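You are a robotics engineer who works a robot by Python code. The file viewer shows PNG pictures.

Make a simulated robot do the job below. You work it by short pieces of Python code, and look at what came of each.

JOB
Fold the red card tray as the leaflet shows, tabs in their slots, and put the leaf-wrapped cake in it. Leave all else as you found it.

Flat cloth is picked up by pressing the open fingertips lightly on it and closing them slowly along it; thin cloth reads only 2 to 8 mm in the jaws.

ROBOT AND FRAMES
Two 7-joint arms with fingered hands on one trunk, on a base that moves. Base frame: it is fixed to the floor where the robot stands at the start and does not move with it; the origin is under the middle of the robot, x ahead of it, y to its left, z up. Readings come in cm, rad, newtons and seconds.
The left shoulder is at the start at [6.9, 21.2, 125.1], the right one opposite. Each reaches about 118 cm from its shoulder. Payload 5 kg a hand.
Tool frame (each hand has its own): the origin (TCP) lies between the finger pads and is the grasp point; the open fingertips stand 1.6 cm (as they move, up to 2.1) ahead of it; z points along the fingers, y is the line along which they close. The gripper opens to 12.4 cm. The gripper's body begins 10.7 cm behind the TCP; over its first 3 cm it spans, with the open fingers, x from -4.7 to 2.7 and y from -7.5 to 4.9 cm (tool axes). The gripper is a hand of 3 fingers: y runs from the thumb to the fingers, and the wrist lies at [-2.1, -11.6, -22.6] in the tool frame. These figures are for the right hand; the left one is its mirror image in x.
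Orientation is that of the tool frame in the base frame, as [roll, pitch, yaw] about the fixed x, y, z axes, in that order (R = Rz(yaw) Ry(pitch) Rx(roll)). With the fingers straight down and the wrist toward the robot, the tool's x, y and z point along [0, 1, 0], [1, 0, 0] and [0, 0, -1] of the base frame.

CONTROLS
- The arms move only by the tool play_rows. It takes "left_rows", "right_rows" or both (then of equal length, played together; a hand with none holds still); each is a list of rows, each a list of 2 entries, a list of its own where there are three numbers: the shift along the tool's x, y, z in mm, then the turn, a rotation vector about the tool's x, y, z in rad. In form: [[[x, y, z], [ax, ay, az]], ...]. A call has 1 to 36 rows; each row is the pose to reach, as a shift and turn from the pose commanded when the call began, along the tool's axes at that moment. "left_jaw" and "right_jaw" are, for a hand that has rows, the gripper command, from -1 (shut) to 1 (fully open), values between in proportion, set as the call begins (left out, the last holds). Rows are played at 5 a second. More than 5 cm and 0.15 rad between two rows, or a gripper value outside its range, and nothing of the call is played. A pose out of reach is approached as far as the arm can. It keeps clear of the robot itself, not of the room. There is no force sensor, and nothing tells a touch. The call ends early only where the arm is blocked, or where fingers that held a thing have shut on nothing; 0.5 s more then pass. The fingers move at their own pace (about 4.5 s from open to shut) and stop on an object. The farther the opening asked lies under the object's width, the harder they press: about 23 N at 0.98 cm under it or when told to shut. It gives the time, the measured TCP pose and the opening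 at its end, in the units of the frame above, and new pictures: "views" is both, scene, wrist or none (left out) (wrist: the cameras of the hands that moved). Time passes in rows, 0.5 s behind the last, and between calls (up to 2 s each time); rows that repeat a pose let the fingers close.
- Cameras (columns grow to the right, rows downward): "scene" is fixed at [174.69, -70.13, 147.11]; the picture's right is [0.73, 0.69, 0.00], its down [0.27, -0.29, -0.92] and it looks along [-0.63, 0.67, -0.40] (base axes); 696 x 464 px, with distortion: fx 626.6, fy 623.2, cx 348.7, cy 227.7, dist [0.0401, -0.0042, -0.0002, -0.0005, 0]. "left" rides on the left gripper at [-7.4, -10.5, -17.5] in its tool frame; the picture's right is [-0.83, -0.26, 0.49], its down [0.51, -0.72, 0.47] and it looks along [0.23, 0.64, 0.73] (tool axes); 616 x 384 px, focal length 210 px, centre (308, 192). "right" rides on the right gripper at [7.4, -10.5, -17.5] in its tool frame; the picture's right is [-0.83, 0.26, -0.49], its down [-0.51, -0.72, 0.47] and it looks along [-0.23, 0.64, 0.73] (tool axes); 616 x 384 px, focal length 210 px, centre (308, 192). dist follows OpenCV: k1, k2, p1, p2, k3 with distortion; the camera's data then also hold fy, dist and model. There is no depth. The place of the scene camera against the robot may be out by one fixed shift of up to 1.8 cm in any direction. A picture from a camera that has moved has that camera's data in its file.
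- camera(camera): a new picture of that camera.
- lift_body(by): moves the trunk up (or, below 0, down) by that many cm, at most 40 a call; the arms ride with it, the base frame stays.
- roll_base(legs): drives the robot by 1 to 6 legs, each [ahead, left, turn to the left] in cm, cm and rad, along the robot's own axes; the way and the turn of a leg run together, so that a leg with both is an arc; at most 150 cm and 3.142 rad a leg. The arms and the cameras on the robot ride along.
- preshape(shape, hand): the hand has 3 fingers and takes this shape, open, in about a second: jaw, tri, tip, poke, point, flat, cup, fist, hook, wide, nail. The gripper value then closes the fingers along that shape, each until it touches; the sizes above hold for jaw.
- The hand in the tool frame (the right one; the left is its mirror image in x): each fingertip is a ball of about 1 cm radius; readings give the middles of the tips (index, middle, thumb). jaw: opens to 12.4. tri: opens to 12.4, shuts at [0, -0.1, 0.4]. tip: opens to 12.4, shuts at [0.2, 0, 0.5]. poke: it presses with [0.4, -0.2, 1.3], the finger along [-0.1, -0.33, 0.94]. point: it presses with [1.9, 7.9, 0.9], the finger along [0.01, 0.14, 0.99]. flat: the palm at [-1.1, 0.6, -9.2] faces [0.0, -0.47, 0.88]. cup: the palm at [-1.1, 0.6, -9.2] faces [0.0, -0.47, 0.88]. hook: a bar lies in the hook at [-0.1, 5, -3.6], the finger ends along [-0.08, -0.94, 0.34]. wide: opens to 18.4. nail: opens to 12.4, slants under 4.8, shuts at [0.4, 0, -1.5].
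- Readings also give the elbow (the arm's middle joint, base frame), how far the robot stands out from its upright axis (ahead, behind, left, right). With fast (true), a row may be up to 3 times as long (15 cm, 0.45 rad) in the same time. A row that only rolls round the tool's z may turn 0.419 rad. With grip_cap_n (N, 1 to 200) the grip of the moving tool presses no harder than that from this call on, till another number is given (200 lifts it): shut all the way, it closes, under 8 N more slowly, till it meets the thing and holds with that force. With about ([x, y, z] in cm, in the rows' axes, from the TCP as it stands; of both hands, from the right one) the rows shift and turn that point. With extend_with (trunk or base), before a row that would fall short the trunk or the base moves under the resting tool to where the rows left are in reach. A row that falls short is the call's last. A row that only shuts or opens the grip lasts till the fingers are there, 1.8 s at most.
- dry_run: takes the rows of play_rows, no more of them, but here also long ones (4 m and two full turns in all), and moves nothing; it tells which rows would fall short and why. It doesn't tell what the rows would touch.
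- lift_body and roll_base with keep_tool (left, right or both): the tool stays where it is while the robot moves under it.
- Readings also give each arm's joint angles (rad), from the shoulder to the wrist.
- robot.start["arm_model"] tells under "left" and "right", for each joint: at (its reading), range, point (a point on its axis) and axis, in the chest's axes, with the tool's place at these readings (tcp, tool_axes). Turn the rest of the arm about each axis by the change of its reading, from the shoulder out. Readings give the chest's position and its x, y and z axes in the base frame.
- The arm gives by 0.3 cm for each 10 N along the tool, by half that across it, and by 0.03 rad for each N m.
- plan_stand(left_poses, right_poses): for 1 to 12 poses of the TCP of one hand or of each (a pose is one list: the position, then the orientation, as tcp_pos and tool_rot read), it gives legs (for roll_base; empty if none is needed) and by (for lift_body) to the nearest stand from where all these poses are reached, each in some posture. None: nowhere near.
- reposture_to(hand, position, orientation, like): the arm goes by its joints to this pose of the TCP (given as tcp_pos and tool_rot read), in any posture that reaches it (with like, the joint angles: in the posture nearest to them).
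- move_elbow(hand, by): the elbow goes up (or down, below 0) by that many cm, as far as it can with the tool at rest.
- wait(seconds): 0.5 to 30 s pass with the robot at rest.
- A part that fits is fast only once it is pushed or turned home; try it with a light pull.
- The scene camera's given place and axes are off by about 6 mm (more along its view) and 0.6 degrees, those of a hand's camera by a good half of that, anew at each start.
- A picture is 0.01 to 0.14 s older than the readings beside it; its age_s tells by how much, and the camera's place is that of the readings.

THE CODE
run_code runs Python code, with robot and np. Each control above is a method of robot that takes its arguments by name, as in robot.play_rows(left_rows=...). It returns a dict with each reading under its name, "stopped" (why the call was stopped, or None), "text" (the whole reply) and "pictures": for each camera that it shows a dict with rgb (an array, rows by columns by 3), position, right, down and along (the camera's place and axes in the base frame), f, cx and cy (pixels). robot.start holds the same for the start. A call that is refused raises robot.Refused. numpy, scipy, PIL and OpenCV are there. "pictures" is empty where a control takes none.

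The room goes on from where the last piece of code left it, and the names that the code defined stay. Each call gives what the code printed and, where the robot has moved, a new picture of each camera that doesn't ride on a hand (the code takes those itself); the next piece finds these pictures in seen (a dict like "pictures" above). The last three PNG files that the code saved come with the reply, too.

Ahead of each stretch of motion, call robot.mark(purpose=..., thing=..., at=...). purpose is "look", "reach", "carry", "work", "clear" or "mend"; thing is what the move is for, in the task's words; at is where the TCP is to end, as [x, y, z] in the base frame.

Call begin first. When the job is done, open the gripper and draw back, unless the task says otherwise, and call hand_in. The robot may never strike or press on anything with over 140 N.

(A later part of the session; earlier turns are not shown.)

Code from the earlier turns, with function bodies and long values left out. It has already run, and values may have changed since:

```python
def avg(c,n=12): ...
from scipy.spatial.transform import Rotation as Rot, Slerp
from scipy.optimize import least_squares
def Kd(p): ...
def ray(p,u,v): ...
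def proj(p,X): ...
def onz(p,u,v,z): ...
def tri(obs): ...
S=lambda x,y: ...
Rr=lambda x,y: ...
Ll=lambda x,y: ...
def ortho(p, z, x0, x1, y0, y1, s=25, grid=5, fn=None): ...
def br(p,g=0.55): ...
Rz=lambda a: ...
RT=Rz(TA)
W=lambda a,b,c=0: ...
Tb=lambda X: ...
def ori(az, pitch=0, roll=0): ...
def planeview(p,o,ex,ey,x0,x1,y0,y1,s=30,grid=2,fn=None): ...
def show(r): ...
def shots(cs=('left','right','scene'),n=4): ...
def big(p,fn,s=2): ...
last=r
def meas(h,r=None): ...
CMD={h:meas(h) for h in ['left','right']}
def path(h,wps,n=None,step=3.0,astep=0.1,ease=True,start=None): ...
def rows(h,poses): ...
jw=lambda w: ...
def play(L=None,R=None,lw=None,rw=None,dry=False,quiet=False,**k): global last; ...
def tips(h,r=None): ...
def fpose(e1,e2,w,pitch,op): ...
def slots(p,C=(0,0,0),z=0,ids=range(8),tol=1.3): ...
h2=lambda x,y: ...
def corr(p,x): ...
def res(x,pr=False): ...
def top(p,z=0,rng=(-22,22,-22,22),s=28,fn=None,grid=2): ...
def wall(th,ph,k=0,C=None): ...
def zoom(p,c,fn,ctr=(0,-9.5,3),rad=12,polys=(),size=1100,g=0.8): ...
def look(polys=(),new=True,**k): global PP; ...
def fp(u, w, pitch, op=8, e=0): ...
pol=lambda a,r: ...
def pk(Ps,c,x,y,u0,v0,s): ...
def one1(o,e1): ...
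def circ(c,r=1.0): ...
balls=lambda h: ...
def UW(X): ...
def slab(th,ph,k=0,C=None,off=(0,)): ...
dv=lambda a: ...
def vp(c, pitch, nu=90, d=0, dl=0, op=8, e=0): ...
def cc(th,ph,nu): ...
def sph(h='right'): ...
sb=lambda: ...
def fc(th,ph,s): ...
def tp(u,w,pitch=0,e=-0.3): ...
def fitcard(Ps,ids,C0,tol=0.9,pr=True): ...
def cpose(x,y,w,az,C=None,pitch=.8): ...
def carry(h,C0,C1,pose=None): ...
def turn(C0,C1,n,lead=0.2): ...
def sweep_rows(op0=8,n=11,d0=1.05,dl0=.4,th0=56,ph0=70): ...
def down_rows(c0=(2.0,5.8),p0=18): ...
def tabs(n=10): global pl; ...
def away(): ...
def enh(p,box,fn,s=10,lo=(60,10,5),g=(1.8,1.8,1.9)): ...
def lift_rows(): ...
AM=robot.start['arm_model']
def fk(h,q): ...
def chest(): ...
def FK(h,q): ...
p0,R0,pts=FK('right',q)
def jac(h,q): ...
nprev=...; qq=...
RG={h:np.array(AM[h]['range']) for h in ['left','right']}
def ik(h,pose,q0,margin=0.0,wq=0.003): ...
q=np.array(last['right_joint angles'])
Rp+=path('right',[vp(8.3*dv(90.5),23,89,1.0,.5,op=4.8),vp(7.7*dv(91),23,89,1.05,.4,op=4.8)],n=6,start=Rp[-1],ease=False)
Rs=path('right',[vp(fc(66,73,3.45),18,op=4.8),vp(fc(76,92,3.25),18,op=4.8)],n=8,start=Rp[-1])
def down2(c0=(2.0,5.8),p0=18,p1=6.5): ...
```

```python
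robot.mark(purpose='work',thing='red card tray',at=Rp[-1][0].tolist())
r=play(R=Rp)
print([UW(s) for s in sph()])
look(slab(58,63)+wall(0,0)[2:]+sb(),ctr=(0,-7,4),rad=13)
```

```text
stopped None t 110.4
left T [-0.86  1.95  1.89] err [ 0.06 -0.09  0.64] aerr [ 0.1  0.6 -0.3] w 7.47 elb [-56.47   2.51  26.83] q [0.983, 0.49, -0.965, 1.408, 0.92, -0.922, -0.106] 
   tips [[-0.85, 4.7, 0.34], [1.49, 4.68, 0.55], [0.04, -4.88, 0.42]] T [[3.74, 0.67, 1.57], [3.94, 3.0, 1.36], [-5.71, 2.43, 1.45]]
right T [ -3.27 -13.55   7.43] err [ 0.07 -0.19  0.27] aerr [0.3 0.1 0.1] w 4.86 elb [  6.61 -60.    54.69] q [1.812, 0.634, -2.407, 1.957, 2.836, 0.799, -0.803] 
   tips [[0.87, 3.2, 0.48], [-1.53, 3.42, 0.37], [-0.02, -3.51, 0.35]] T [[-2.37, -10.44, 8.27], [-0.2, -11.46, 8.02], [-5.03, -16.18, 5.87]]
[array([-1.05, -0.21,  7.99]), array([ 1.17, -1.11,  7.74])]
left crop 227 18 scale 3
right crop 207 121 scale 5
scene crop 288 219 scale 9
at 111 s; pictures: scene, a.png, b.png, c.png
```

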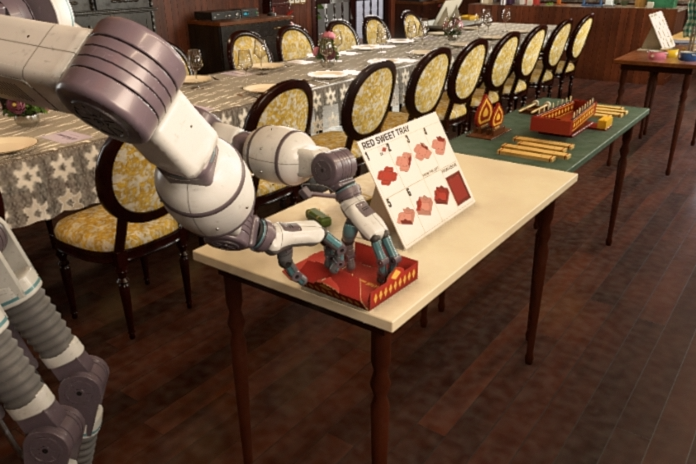

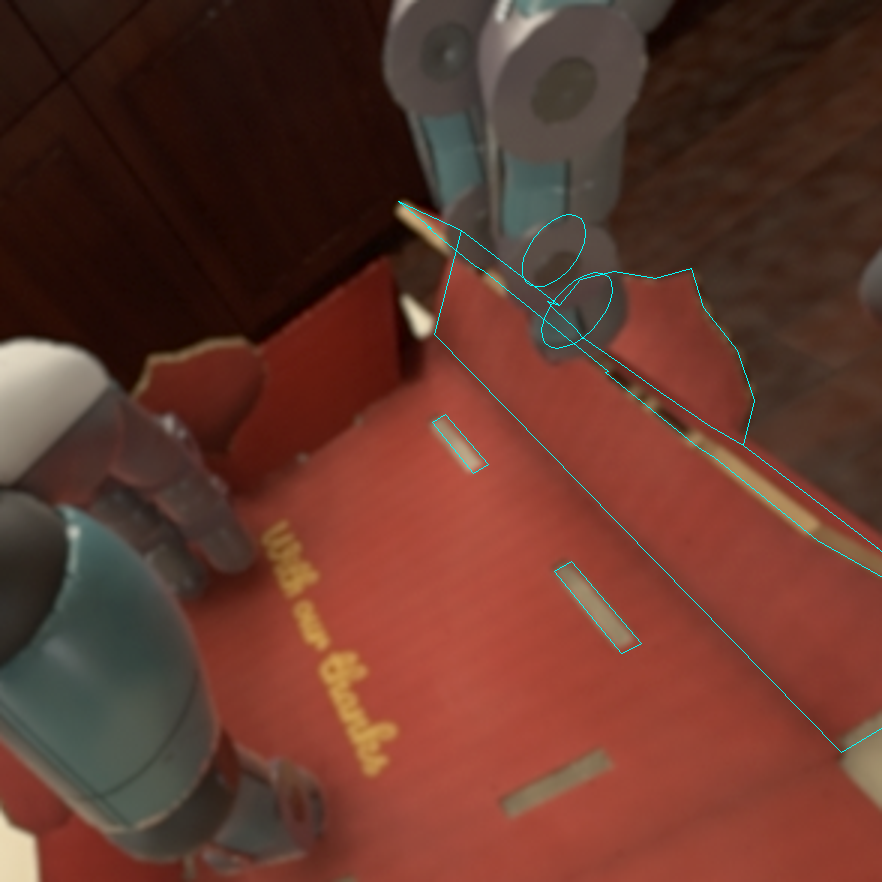

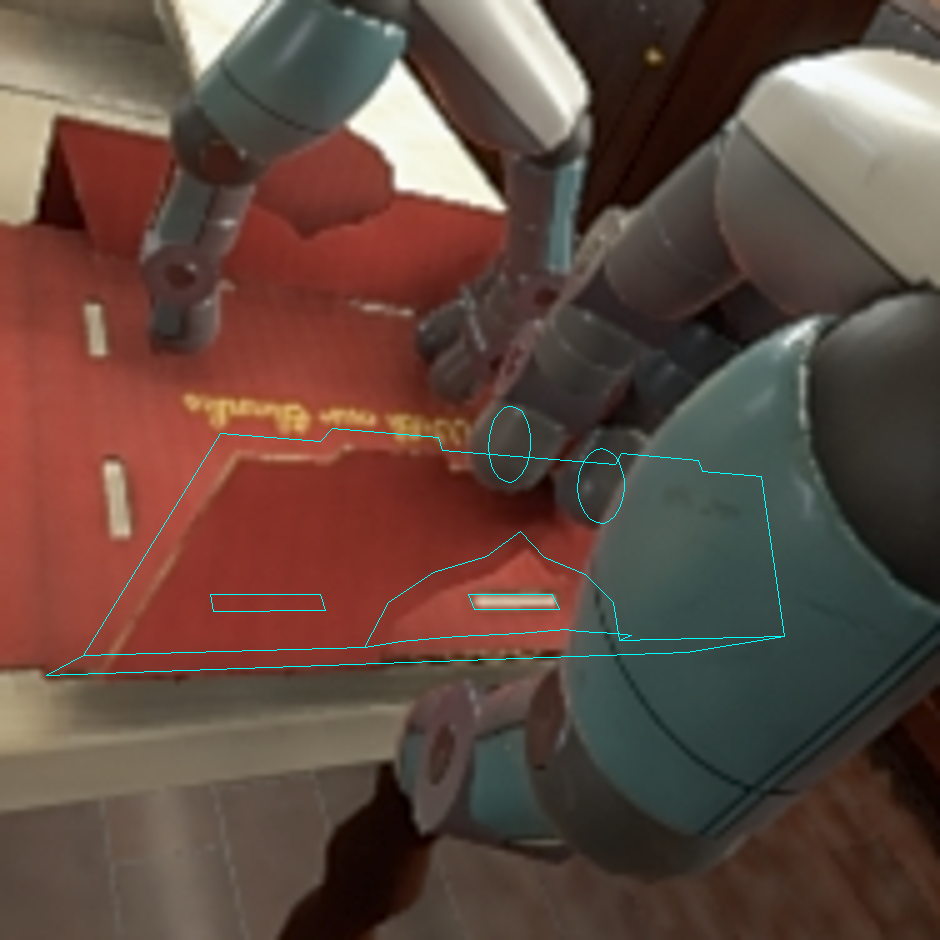

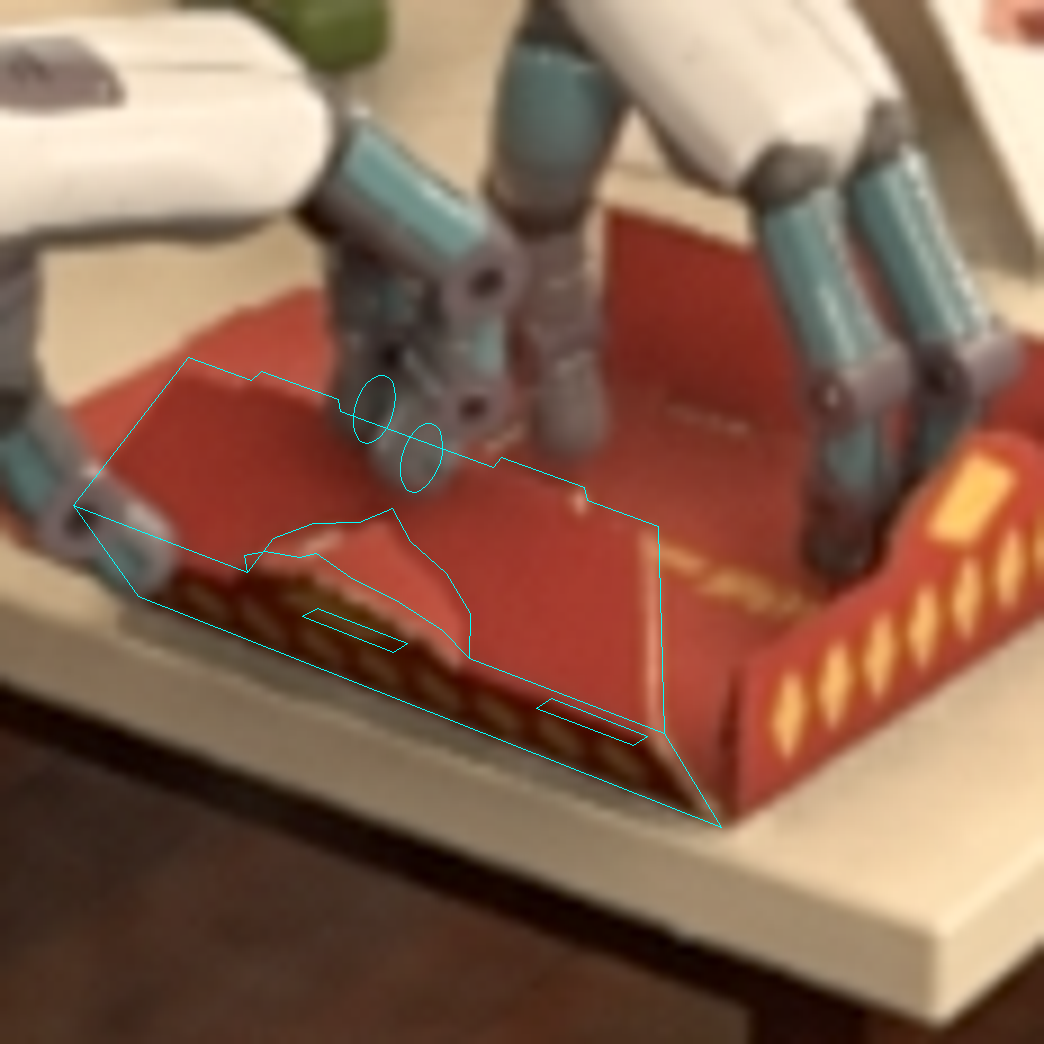

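```python
r=robot.camera(camera='right'); print(r['text'][:1500])
last=r if 'right_tcp_pos' in r else last
print((meas('right')[0]-CMD['right'][0])@RT,[UW(s) for s in sph()])
```

```text
taken
[ 0.07 -0.19  0.27] [array([-1.05, -0.21,  7.99]), array([ 1.17, -1.11,  7.74])]
at 111 s; pictures: none, as the robot has not moved
```

```python
Rs=path('right',[vp((0.25,7.2),21,92,0.55,.15,op=4.8),vp(fc(66,75,3.5),19,op=4.8),vp(fc(76,92,3.25),18,op=4.8)],n=8)
r=play(R=Rs+down2(),dry=True); print(list(r.keys()))
if 'right_tcp_pos' in r:
    last=r; print((meas('right')[0]-CMD['right'][0])@RT,[UW(s) for s in sph()],r['right_fingertips'])
for p,R in Rs: print([UW(Tb(p+R@np.array(x))).round(2) for x in ([0.88,3.52,0.92],[-1.52,3.55,0.85])])
```

```text
every row is in reach
right fingertips at the last pose, as now bent (base frame): [[87.4, 18.8, 80.6], [89.7, 19.3, 80.7], [88.7, 12.3, 80.1]]
['stopped', 'text', 'every row is in reach', 'right fingertips at the last pose, as now bent (base frame)', 'pictures']
[array([-1.09,  0.17,  7.6 ]), array([ 1.1 , -0.79,  7.31])]
[array([-1.12,  0.2 ,  7.47]), array([ 1.13, -0.63,  7.26])]
[array([-1.15,  0.23,  7.31]), array([ 1.15, -0.44,  7.19])]
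[array([-1.17,  0.25,  7.15]), array([ 1.18, -0.24,  7.11])]
[array([-1.1 ,  0.27,  7.03]), array([ 1.28, -0.03,  7.04])]
[array([-1.09,  0.33,  6.9 ]), array([1.31, 0.21, 6.95])]
[array([-1.2 ,  0.56,  6.64]), array([1.2 , 0.56, 6.72])]
[array([-1.2 ,  1.97,  5.65]), array([1.2 , 1.98, 5.73])]
at 111 s; pictures: scene
```

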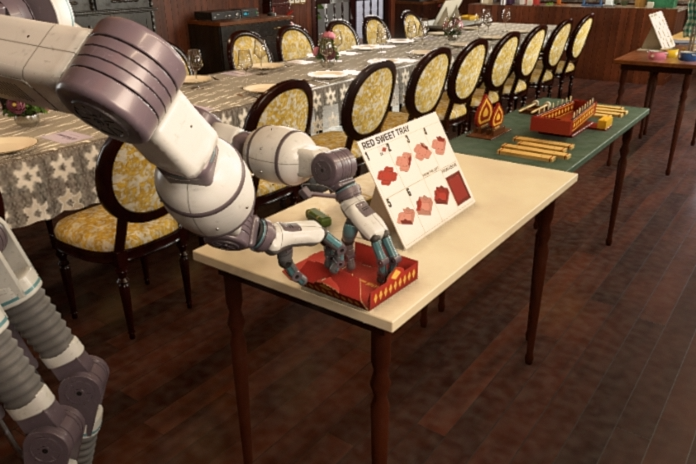

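```python
def mp(m,off,pitch):  # middle finger's sphere at m, index displaced by off (u,w)
    return vp(np.array(m)+off,pitch,90,off[0],off[1],op=4.8)
def sweep2(p0=23,p1=18):
    W_=[((-0.85,7.1),(0.78,0.52)),((-0.65,6.95),(0.5,0.55)),((-0.3,6.85),(0.28,0.4)),((0.15,6.7),(0.12,0.2)),((0.7,6.48),(0,0)),((1.25,6.17),(0,0)),((1.7,5.87),(0,0)),((1.97,5.65),(0,0))]
    return [mp(m,o,p0+(p1-p0)*(i+1)/len(W_)) for i,(m,o) in enumerate(W_)]
Rs=sweep2()
r=play(R=Rs+down2(),dry=True)
if 'every row is in reach' in r['text']:
    robot.mark(purpose='work',thing='red card tray',at=Rs[-1][0].tolist())
    r=play(R=Rs)
    print([UW(s) for s in sph()])
    look(slab(76,92)+wall(0,0)[2:]+sb(),ctr=(0,-7,4),rad=13)
```

```text
every row is in reach
right fingertips at the last pose, as now bent (base frame): [[87.4, 18.8, 80.6], [89.7, 19.3, 80.7], [88.7, 12.3, 80.1]]
stopped None t 112.5
left T [-0.89  1.96  1.88] err [ 0.03 -0.08  0.63] aerr [ 0.2  0.5 -0.2] w 7.41 elb [-56.47   2.51  26.83] q [0.981, 0.49, -0.963, 1.408, 0.92, -0.92, -0.106] 
   tips [[-0.85, 4.7, 0.34], [1.49, 4.68, 0.55], [-0.05, -4.86, 0.27]] T [[3.72, 0.68, 1.56], [3.91, 3.02, 1.36], [-5.73, 2.35, 1.58]]
right T [ -1.56 -11.68   5.51] err [ 0.07 -0.03  0.07] aerr [ 0.2 -0.1  0. ] w 4.76 elb [  6.47 -59.37  55.96] q [1.836, 0.613, -2.417, 1.778, 2.506, 0.367, -0.853] 
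   tips [[0.81, 3.22, 0.5], [-1.59, 3.32, 0.54], [-0.02, -3.51, 0.35]] T [[-2.19, -8.42, 6.04], [0.21, -8.45, 6.04], [-1.71, -14.9, 4.08]]
[array([-1.06,  1.8 ,  5.74]), array([1.34, 1.91, 5.74])]
left crop 227 17 scale 3
right crop 211 115 scale 5
scene crop 288 219 scale 9
at 113 s; pictures: scene, a.png, b.png, c.png
```

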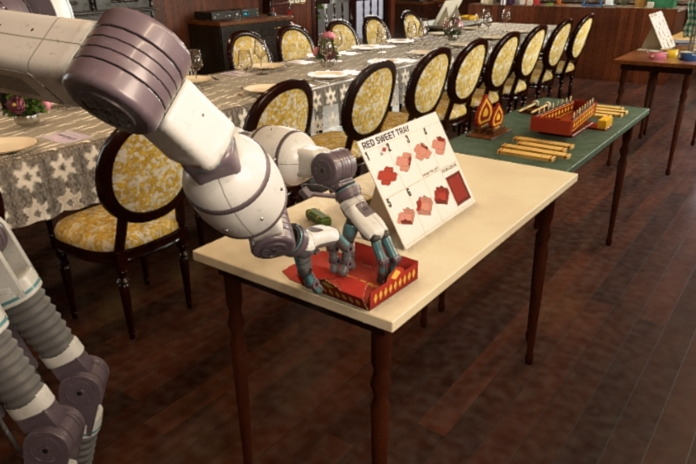

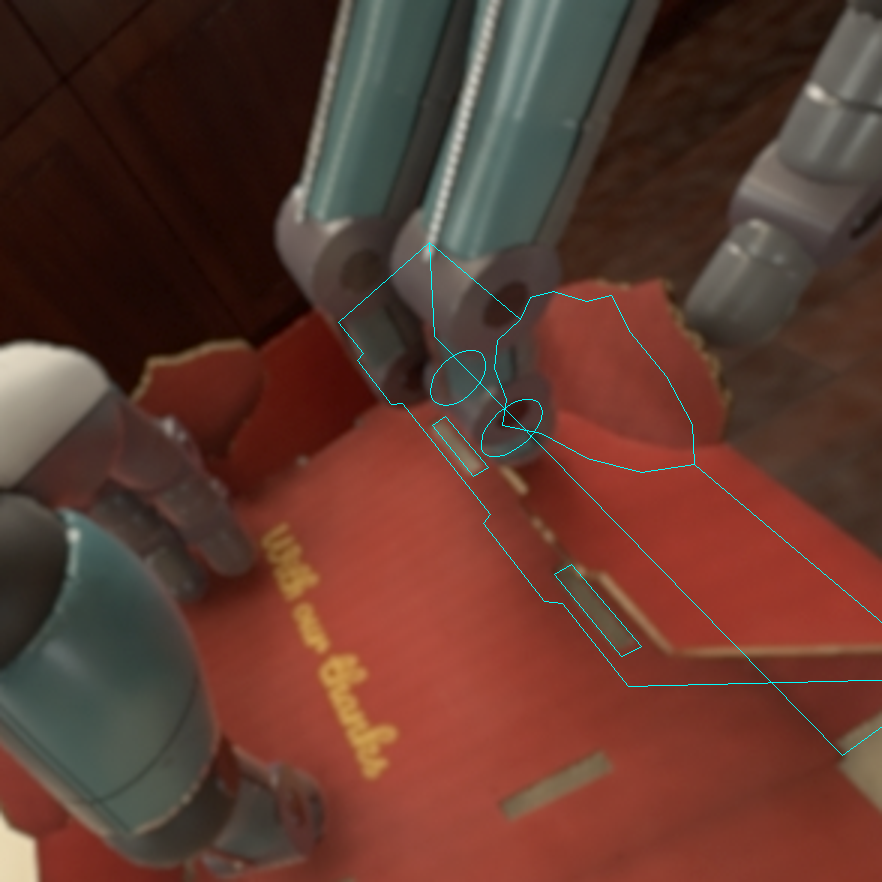

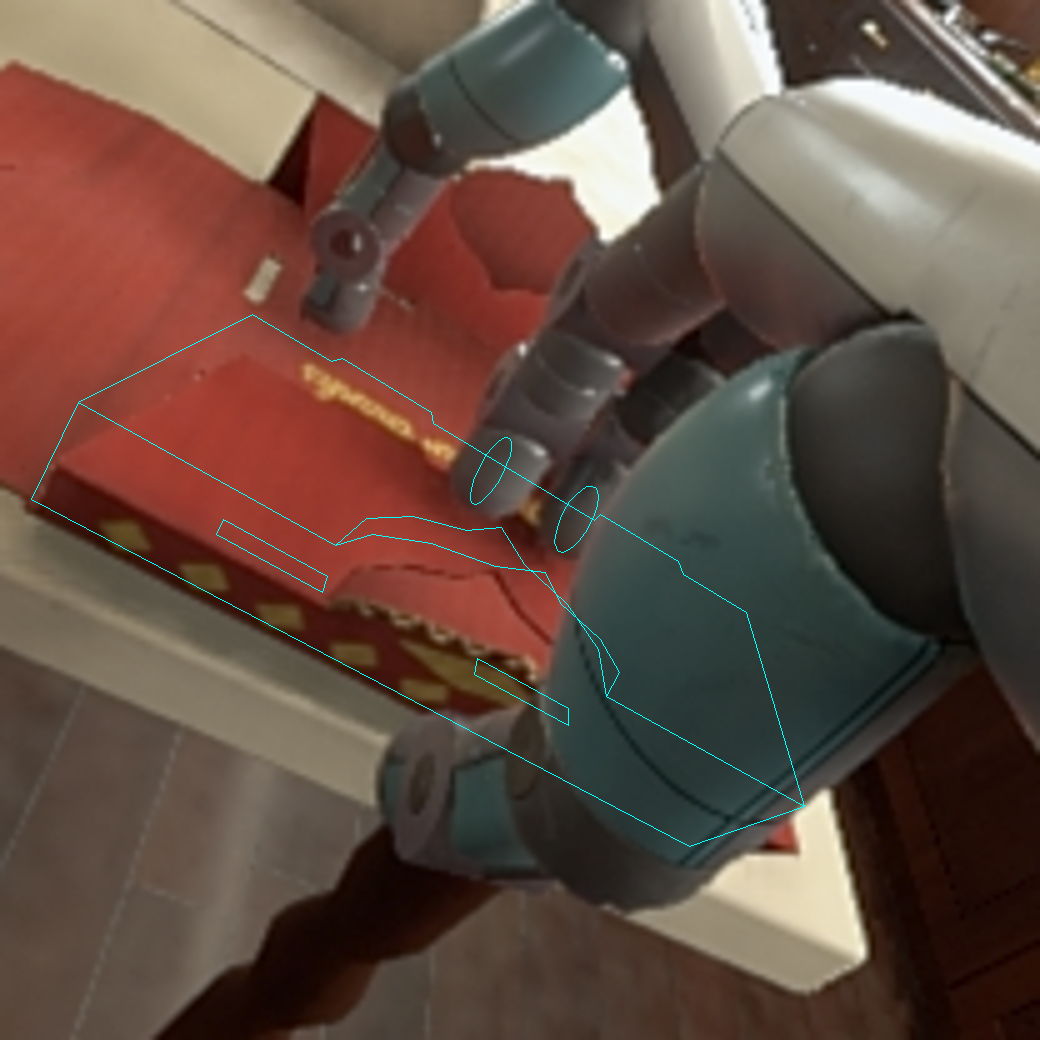

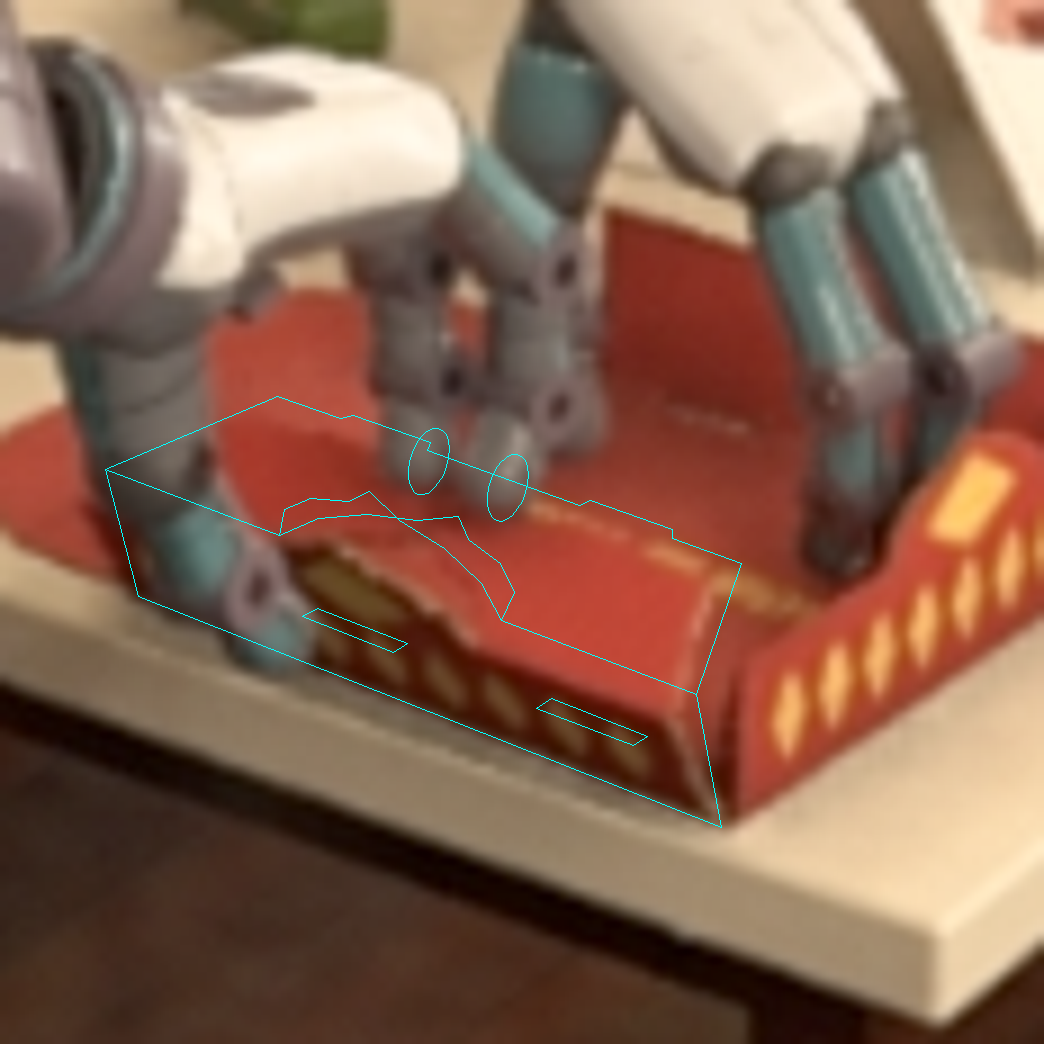

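```python
def down2(p0=18,p1=6.5,pm=8,u1=0.7,w1=2.8):
    L=[vp(c,p0+(pm-p0)*t,op=4.8-2.6*t) for c,t in zip([(1.92,5.35),(1.9,5.05),(1.97,4.78),(2.08,4.52),(2.2,4.25)],np.arange(1,6)/5)]
    return L+path('right',[tp(u1,w1,p1)],n=5,start=L[-1],ease=False)
Rd=down2()
robot.mark(purpose='work',thing='red card tray',at=Rd[-1][0].tolist())
r=play(R=Rd,rw=2.1,grip_cap_n=12)
print([UW(s) for s in sph()],UW(tips('right')[2]))
look(slab(86,152)+wall(0,0)[2:]+sb(),ctr=(0,-7,3),rad=12)
```

```text
stopped None t 115.1
left T [-0.89  1.93  1.89] err [ 0.03 -0.11  0.64] aerr [ 0.2  0.5 -0.2] w 7.39 elb [-56.21   2.86  26.62] q [0.983, 0.49, -0.963, 1.41, 0.918, -0.92, -0.105] 
   tips [[-0.85, 4.7, 0.34], [1.49, 4.68, 0.55], [-0.05, -4.86, 0.27]] T [[3.71, 0.66, 1.57], [3.91, 2.99, 1.37], [-5.73, 2.32, 1.59]]
right T [-1.33 -9.57  2.99] err [ 0.15 -0.28  0.19] aerr [ 0.1 -0.   0. ] w 2.19 elb [  4.22 -49.27  59.78] q [1.93, 0.393, -2.566, 1.67, 2.789, 0.265, -0.881] 
   tips [[0.89, 1.83, 0.45], [-1.63, 2.07, 0.39], [-0.02, -2.19, 0.26]] T [[-2.11, -7.65, 2.75], [0.41, -7.56, 2.84], [-1.42, -11.71, 2.48]]
[array([-1.03,  2.51,  2.41]), array([1.49, 2.74, 2.49])] [-0.12 -1.72  2.48]
left crop 246 41 scale 4
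right crop 216 113 scale 5
scene crop 292 227 scale 10
at 115 s; pictures: scene, a.png, b.png, c.png
```

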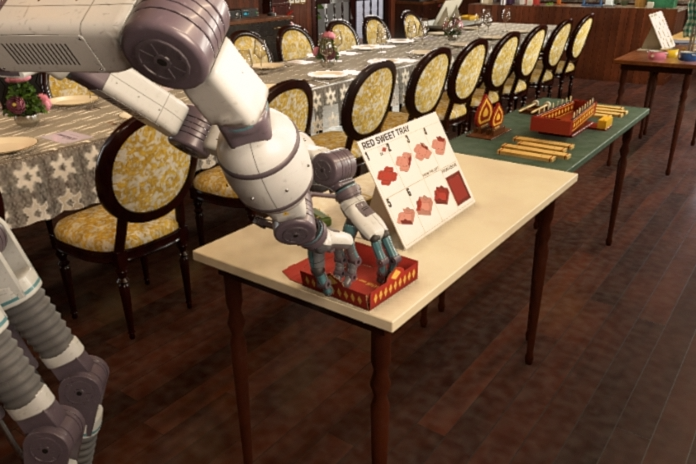

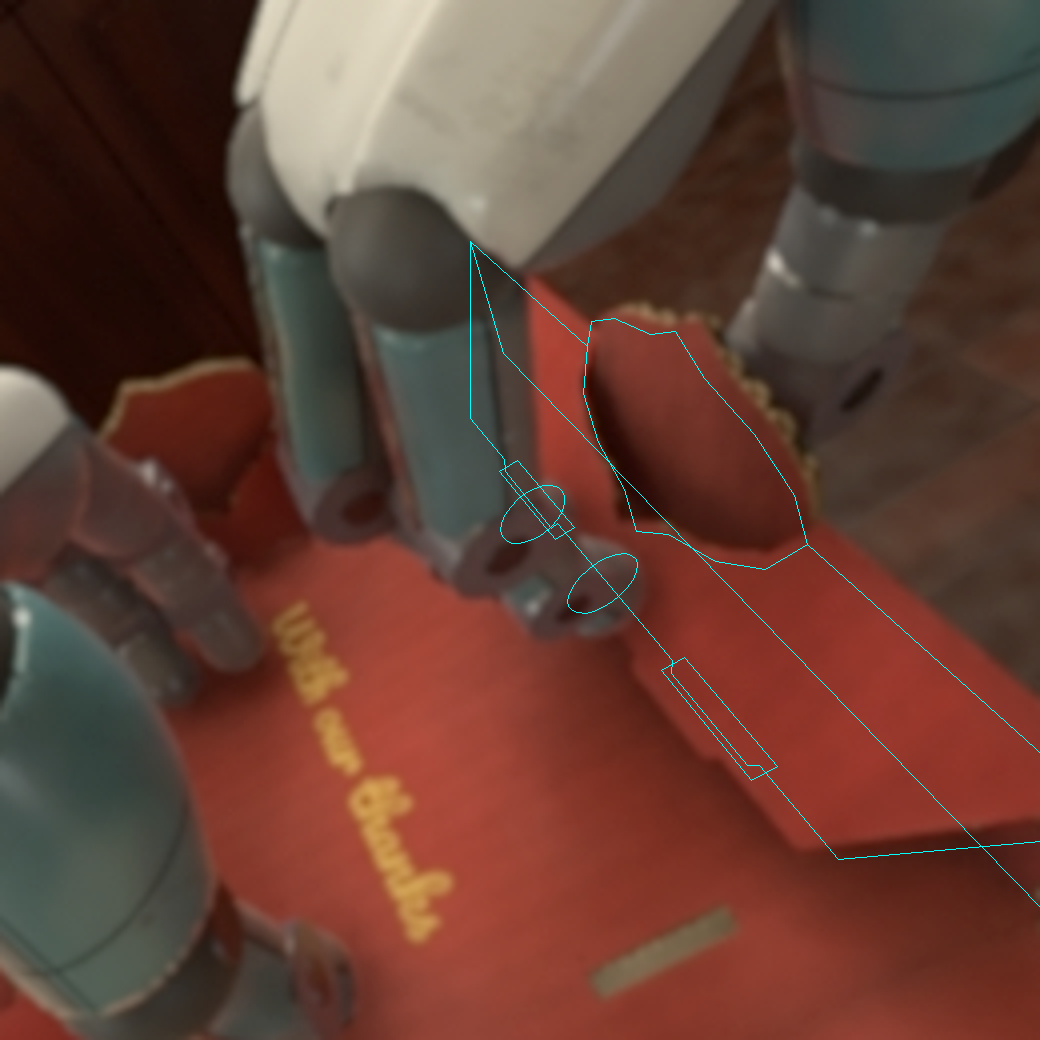

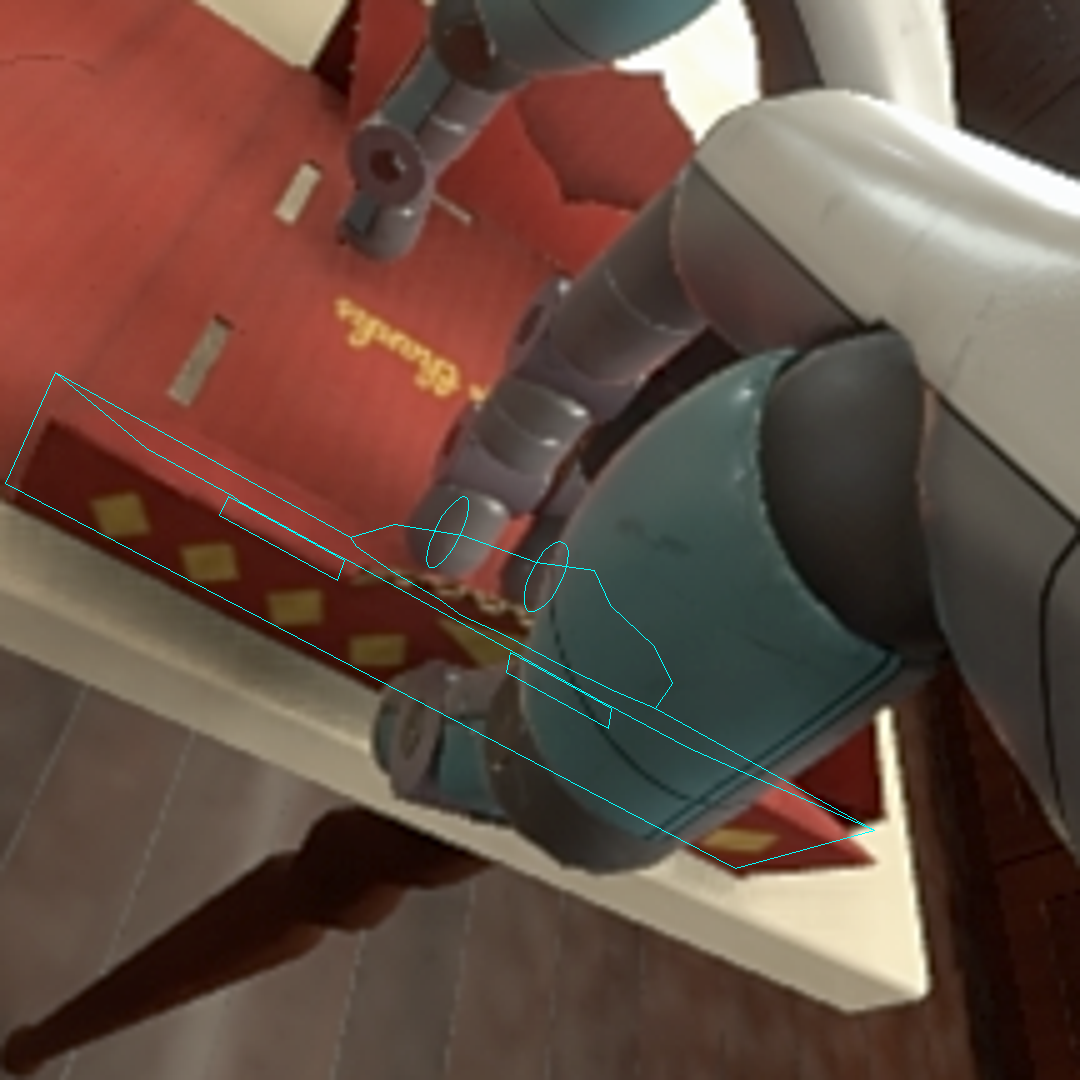

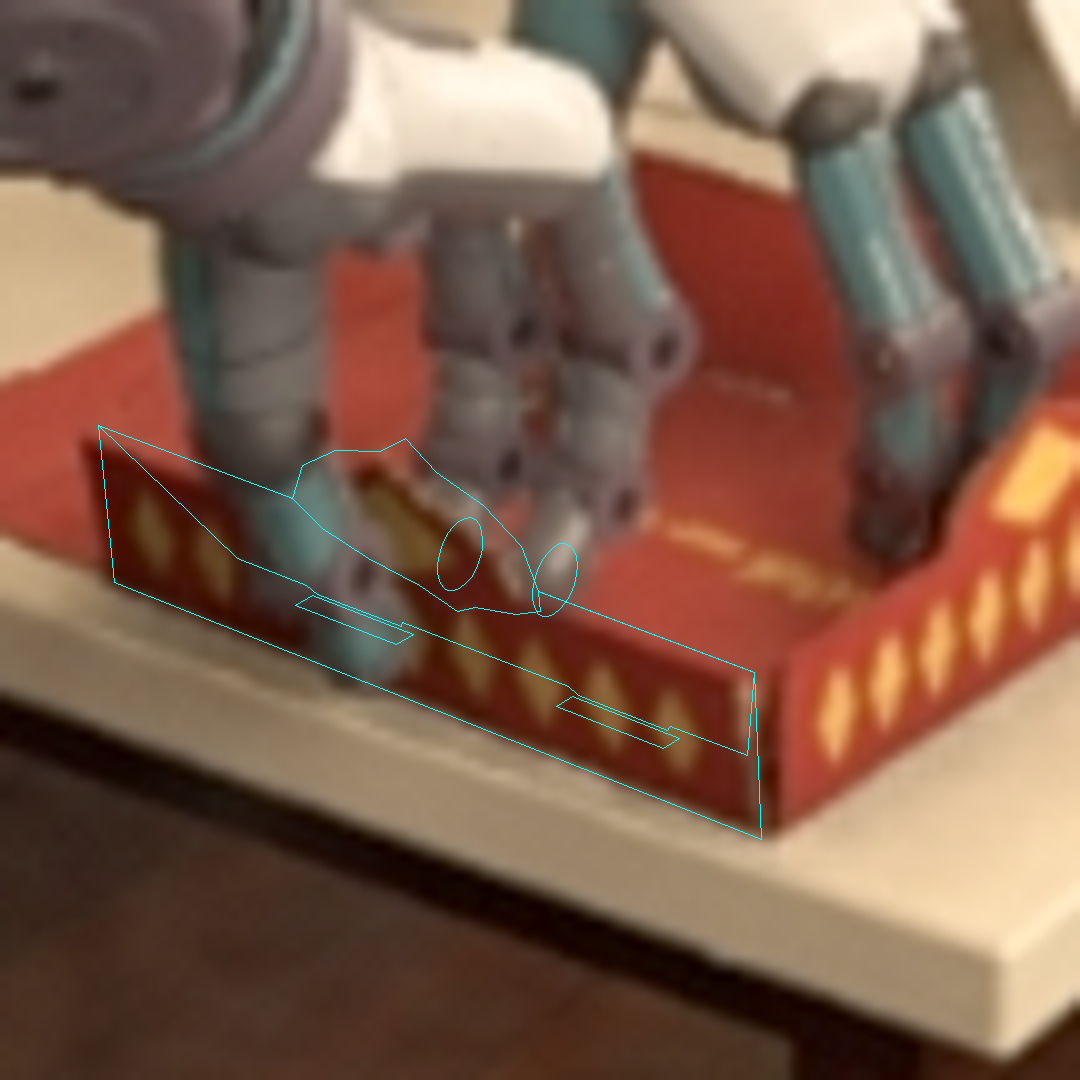

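```python
Rq=path('right',[tp(0.98,2.42,6.5)],n=5)
robot.mark(purpose='work',thing='red card tray',at=Rq[-1][0].tolist())
r=play(R=Rq,rw=1.0)
print([UW(s) for s in sph()],UW(tips('right')[2]))
look(slab(90,154)+wall(0,0)[2:],ctr=(0,-7,3),rad=12); tabs()
```

```text
stopped None t 117.0
left T [-0.87  2.08  1.88] err [0.05 0.04 0.63] aerr [ 0.3  0.4 -0.3] w 7.58 elb [-56.49   2.76  26.77] q [0.983, 0.492, -0.963, 1.408, 0.92, -0.92, -0.11] 
   tips [[-0.85, 4.7, 0.34], [1.49, 4.68, 0.55], [0.12, -4.87, 0.44]] T [[3.73, 0.8, 1.57], [3.93, 3.13, 1.37], [-5.71, 2.65, 1.41]]
right T [-1.4  -9.32  2.64] err [ 0.06 -0.31  0.22] aerr [-0.1 -0.1 -0.2] w 1.59 elb [  3.9  -48.97  59.87] q [1.923, 0.387, -2.566, 1.66, 2.787, 0.264, -0.878] 
   tips [[0.75, 1.2, 0.37], [-1.53, 1.51, 0.32], [-0.1, -1.65, 0.27]] T [[-2.07, -8.04, 2.41], [0.22, -7.87, 2.49], [-1.39, -10.93, 2.19]]
[array([-0.96,  2.12,  2.06]), array([1.32, 2.42, 2.15])] [-0.12 -0.93  2.19]
left crop 246 40 scale 4
right crop 216 110 scale 5
scene crop 292 227 scale 10
left crop 304 86 scale 5
at 117 s; pictures: scene, b.png, a.png, c.png
```

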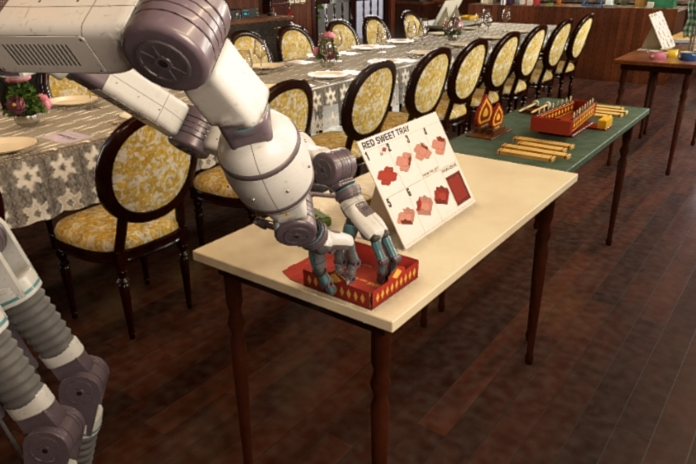

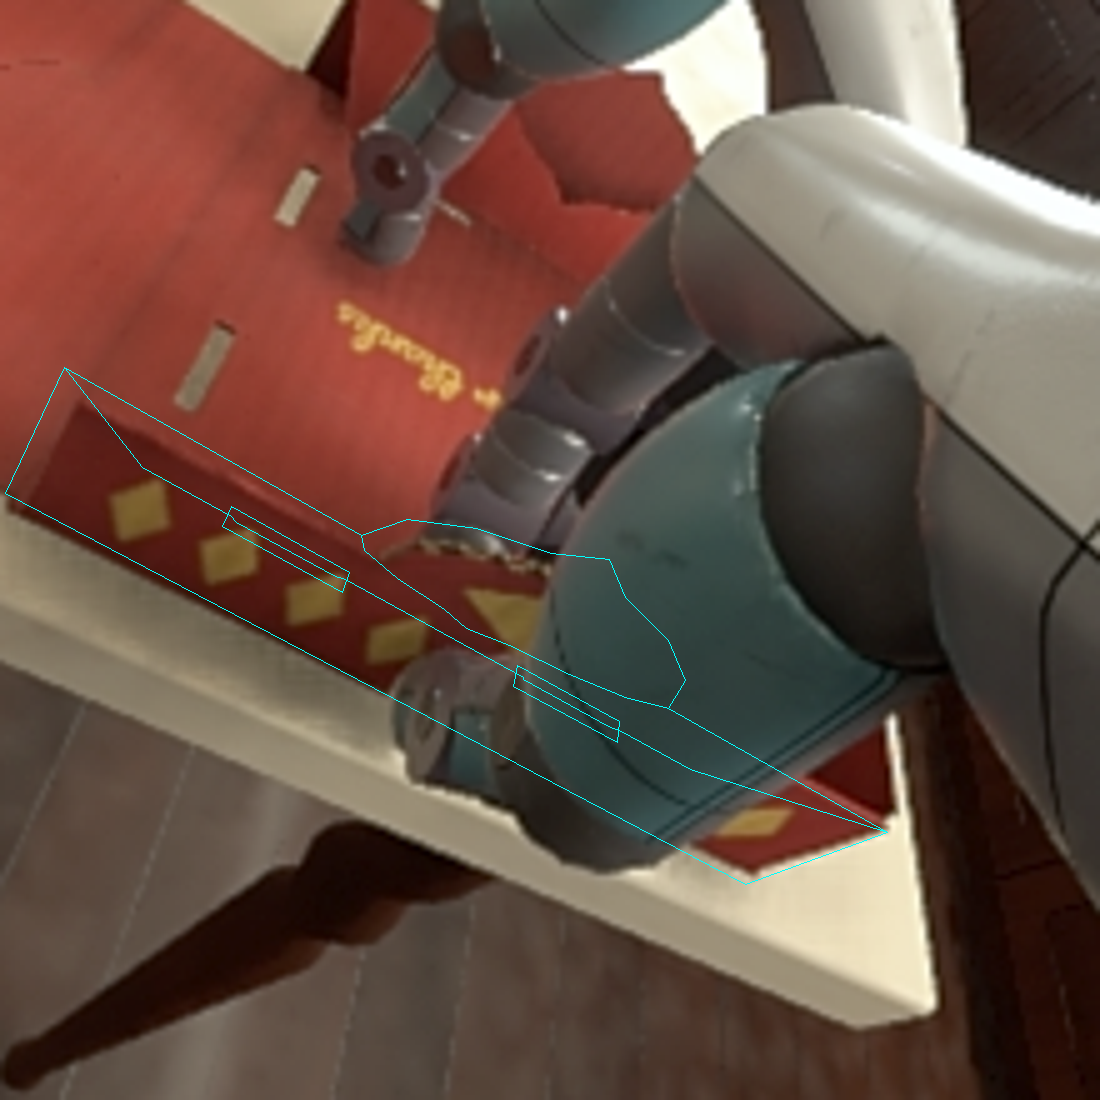

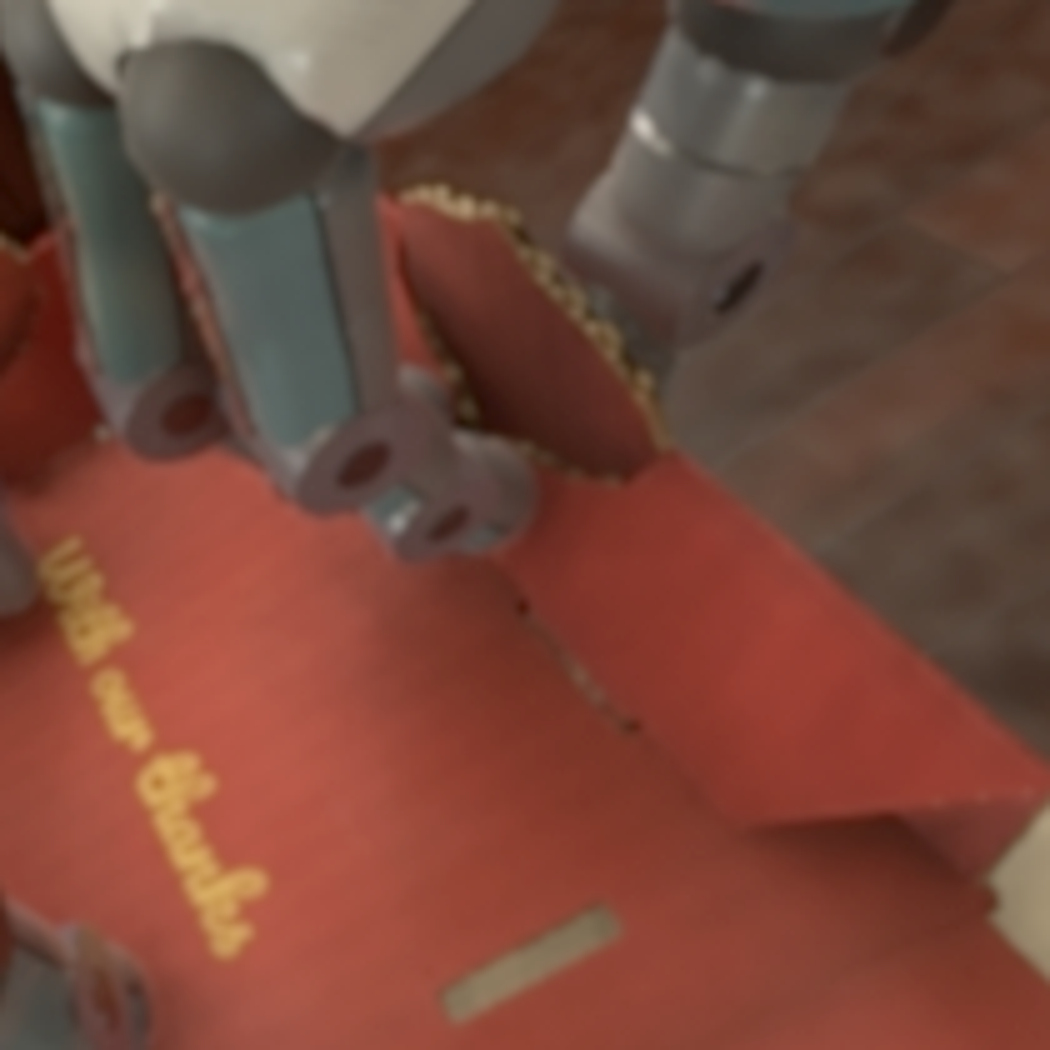

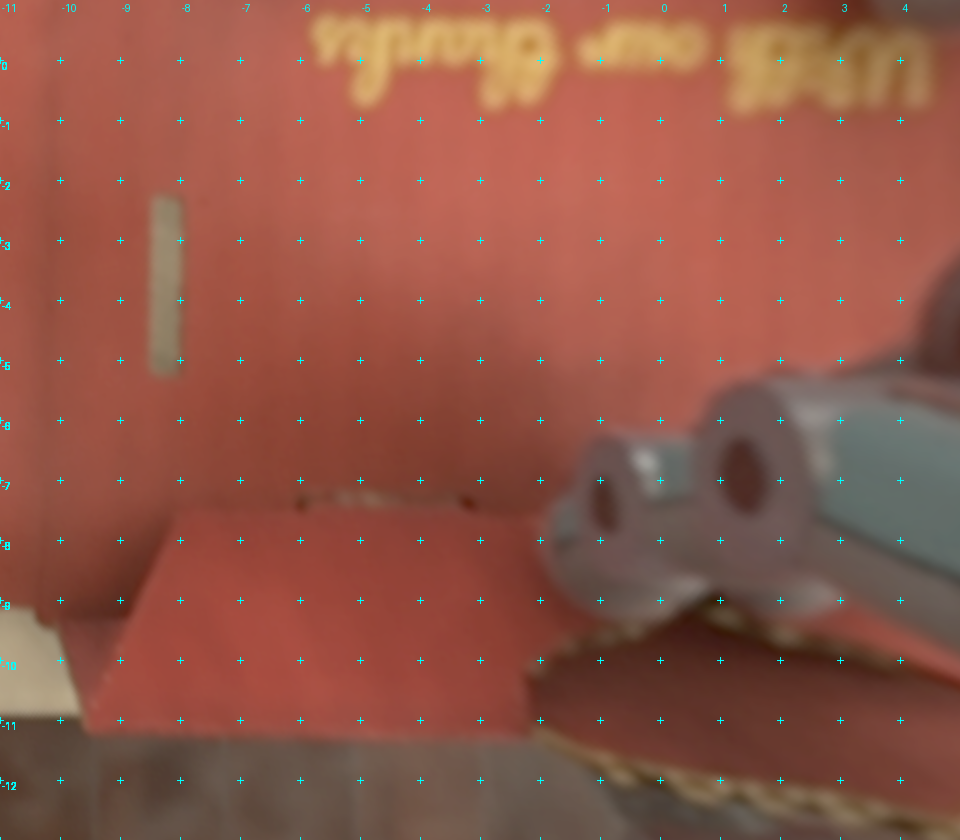

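```python
Rq=path('right',[tp(0.95,2.7,6.5)],n=3)
robot.mark(purpose='clear',thing='red card tray',at=Rq[-1][0].tolist())
r=play(R=Rq,rw=2.9)
print([UW(s) for s in sph()],UW(tips('right')[2]))
look(ctr=(0,-7,3),rad=12); import shutil; shutil.copy('c.png','b.png'); tabs()
```

```text
stopped None t 119.5
left T [-0.88  2.1   1.84] err [0.04 0.06 0.59] aerr [ 0.2  0.5 -0.2] w 7.36 elb [-56.63   2.62  26.5 ] q [0.983, 0.492, -0.963, 1.41, 0.92, -0.922, -0.108] 
   tips [[-0.85, 4.7, 0.34], [1.49, 4.76, 0.56], [-0.02, -4.91, 0.23]] T [[3.72, 0.83, 1.52], [4.0, 3.15, 1.31], [-5.77, 2.53, 1.58]]
right T [-1.4  -9.11  2.67] err [ 0.06 -0.06 -0.03] aerr [ 0.2 -0.1 -0. ] w 2.87 elb [  4.41 -49.35  59.37] q [1.923, 0.387, -2.562, 1.66, 2.784, 0.264, -0.878] 
   tips [[0.77, 2.35, 0.55], [-1.52, 2.36, 0.53], [-0.06, -2.45, 0.26]] T [[-2.04, -6.67, 2.4], [0.25, -6.79, 2.42], [-1.47, -11.51, 2.13]]
[array([-1.  ,  3.5 ,  2.05]), array([1.29, 3.51, 2.07])] [-0.17 -1.51  2.13]
left crop 245 41 scale 4
right crop 216 113 scale 5
scene crop 292 227 scale 10
left crop 302 87 scale 5
at 120 s; pictures: scene, b.png, a.png, c.png
```

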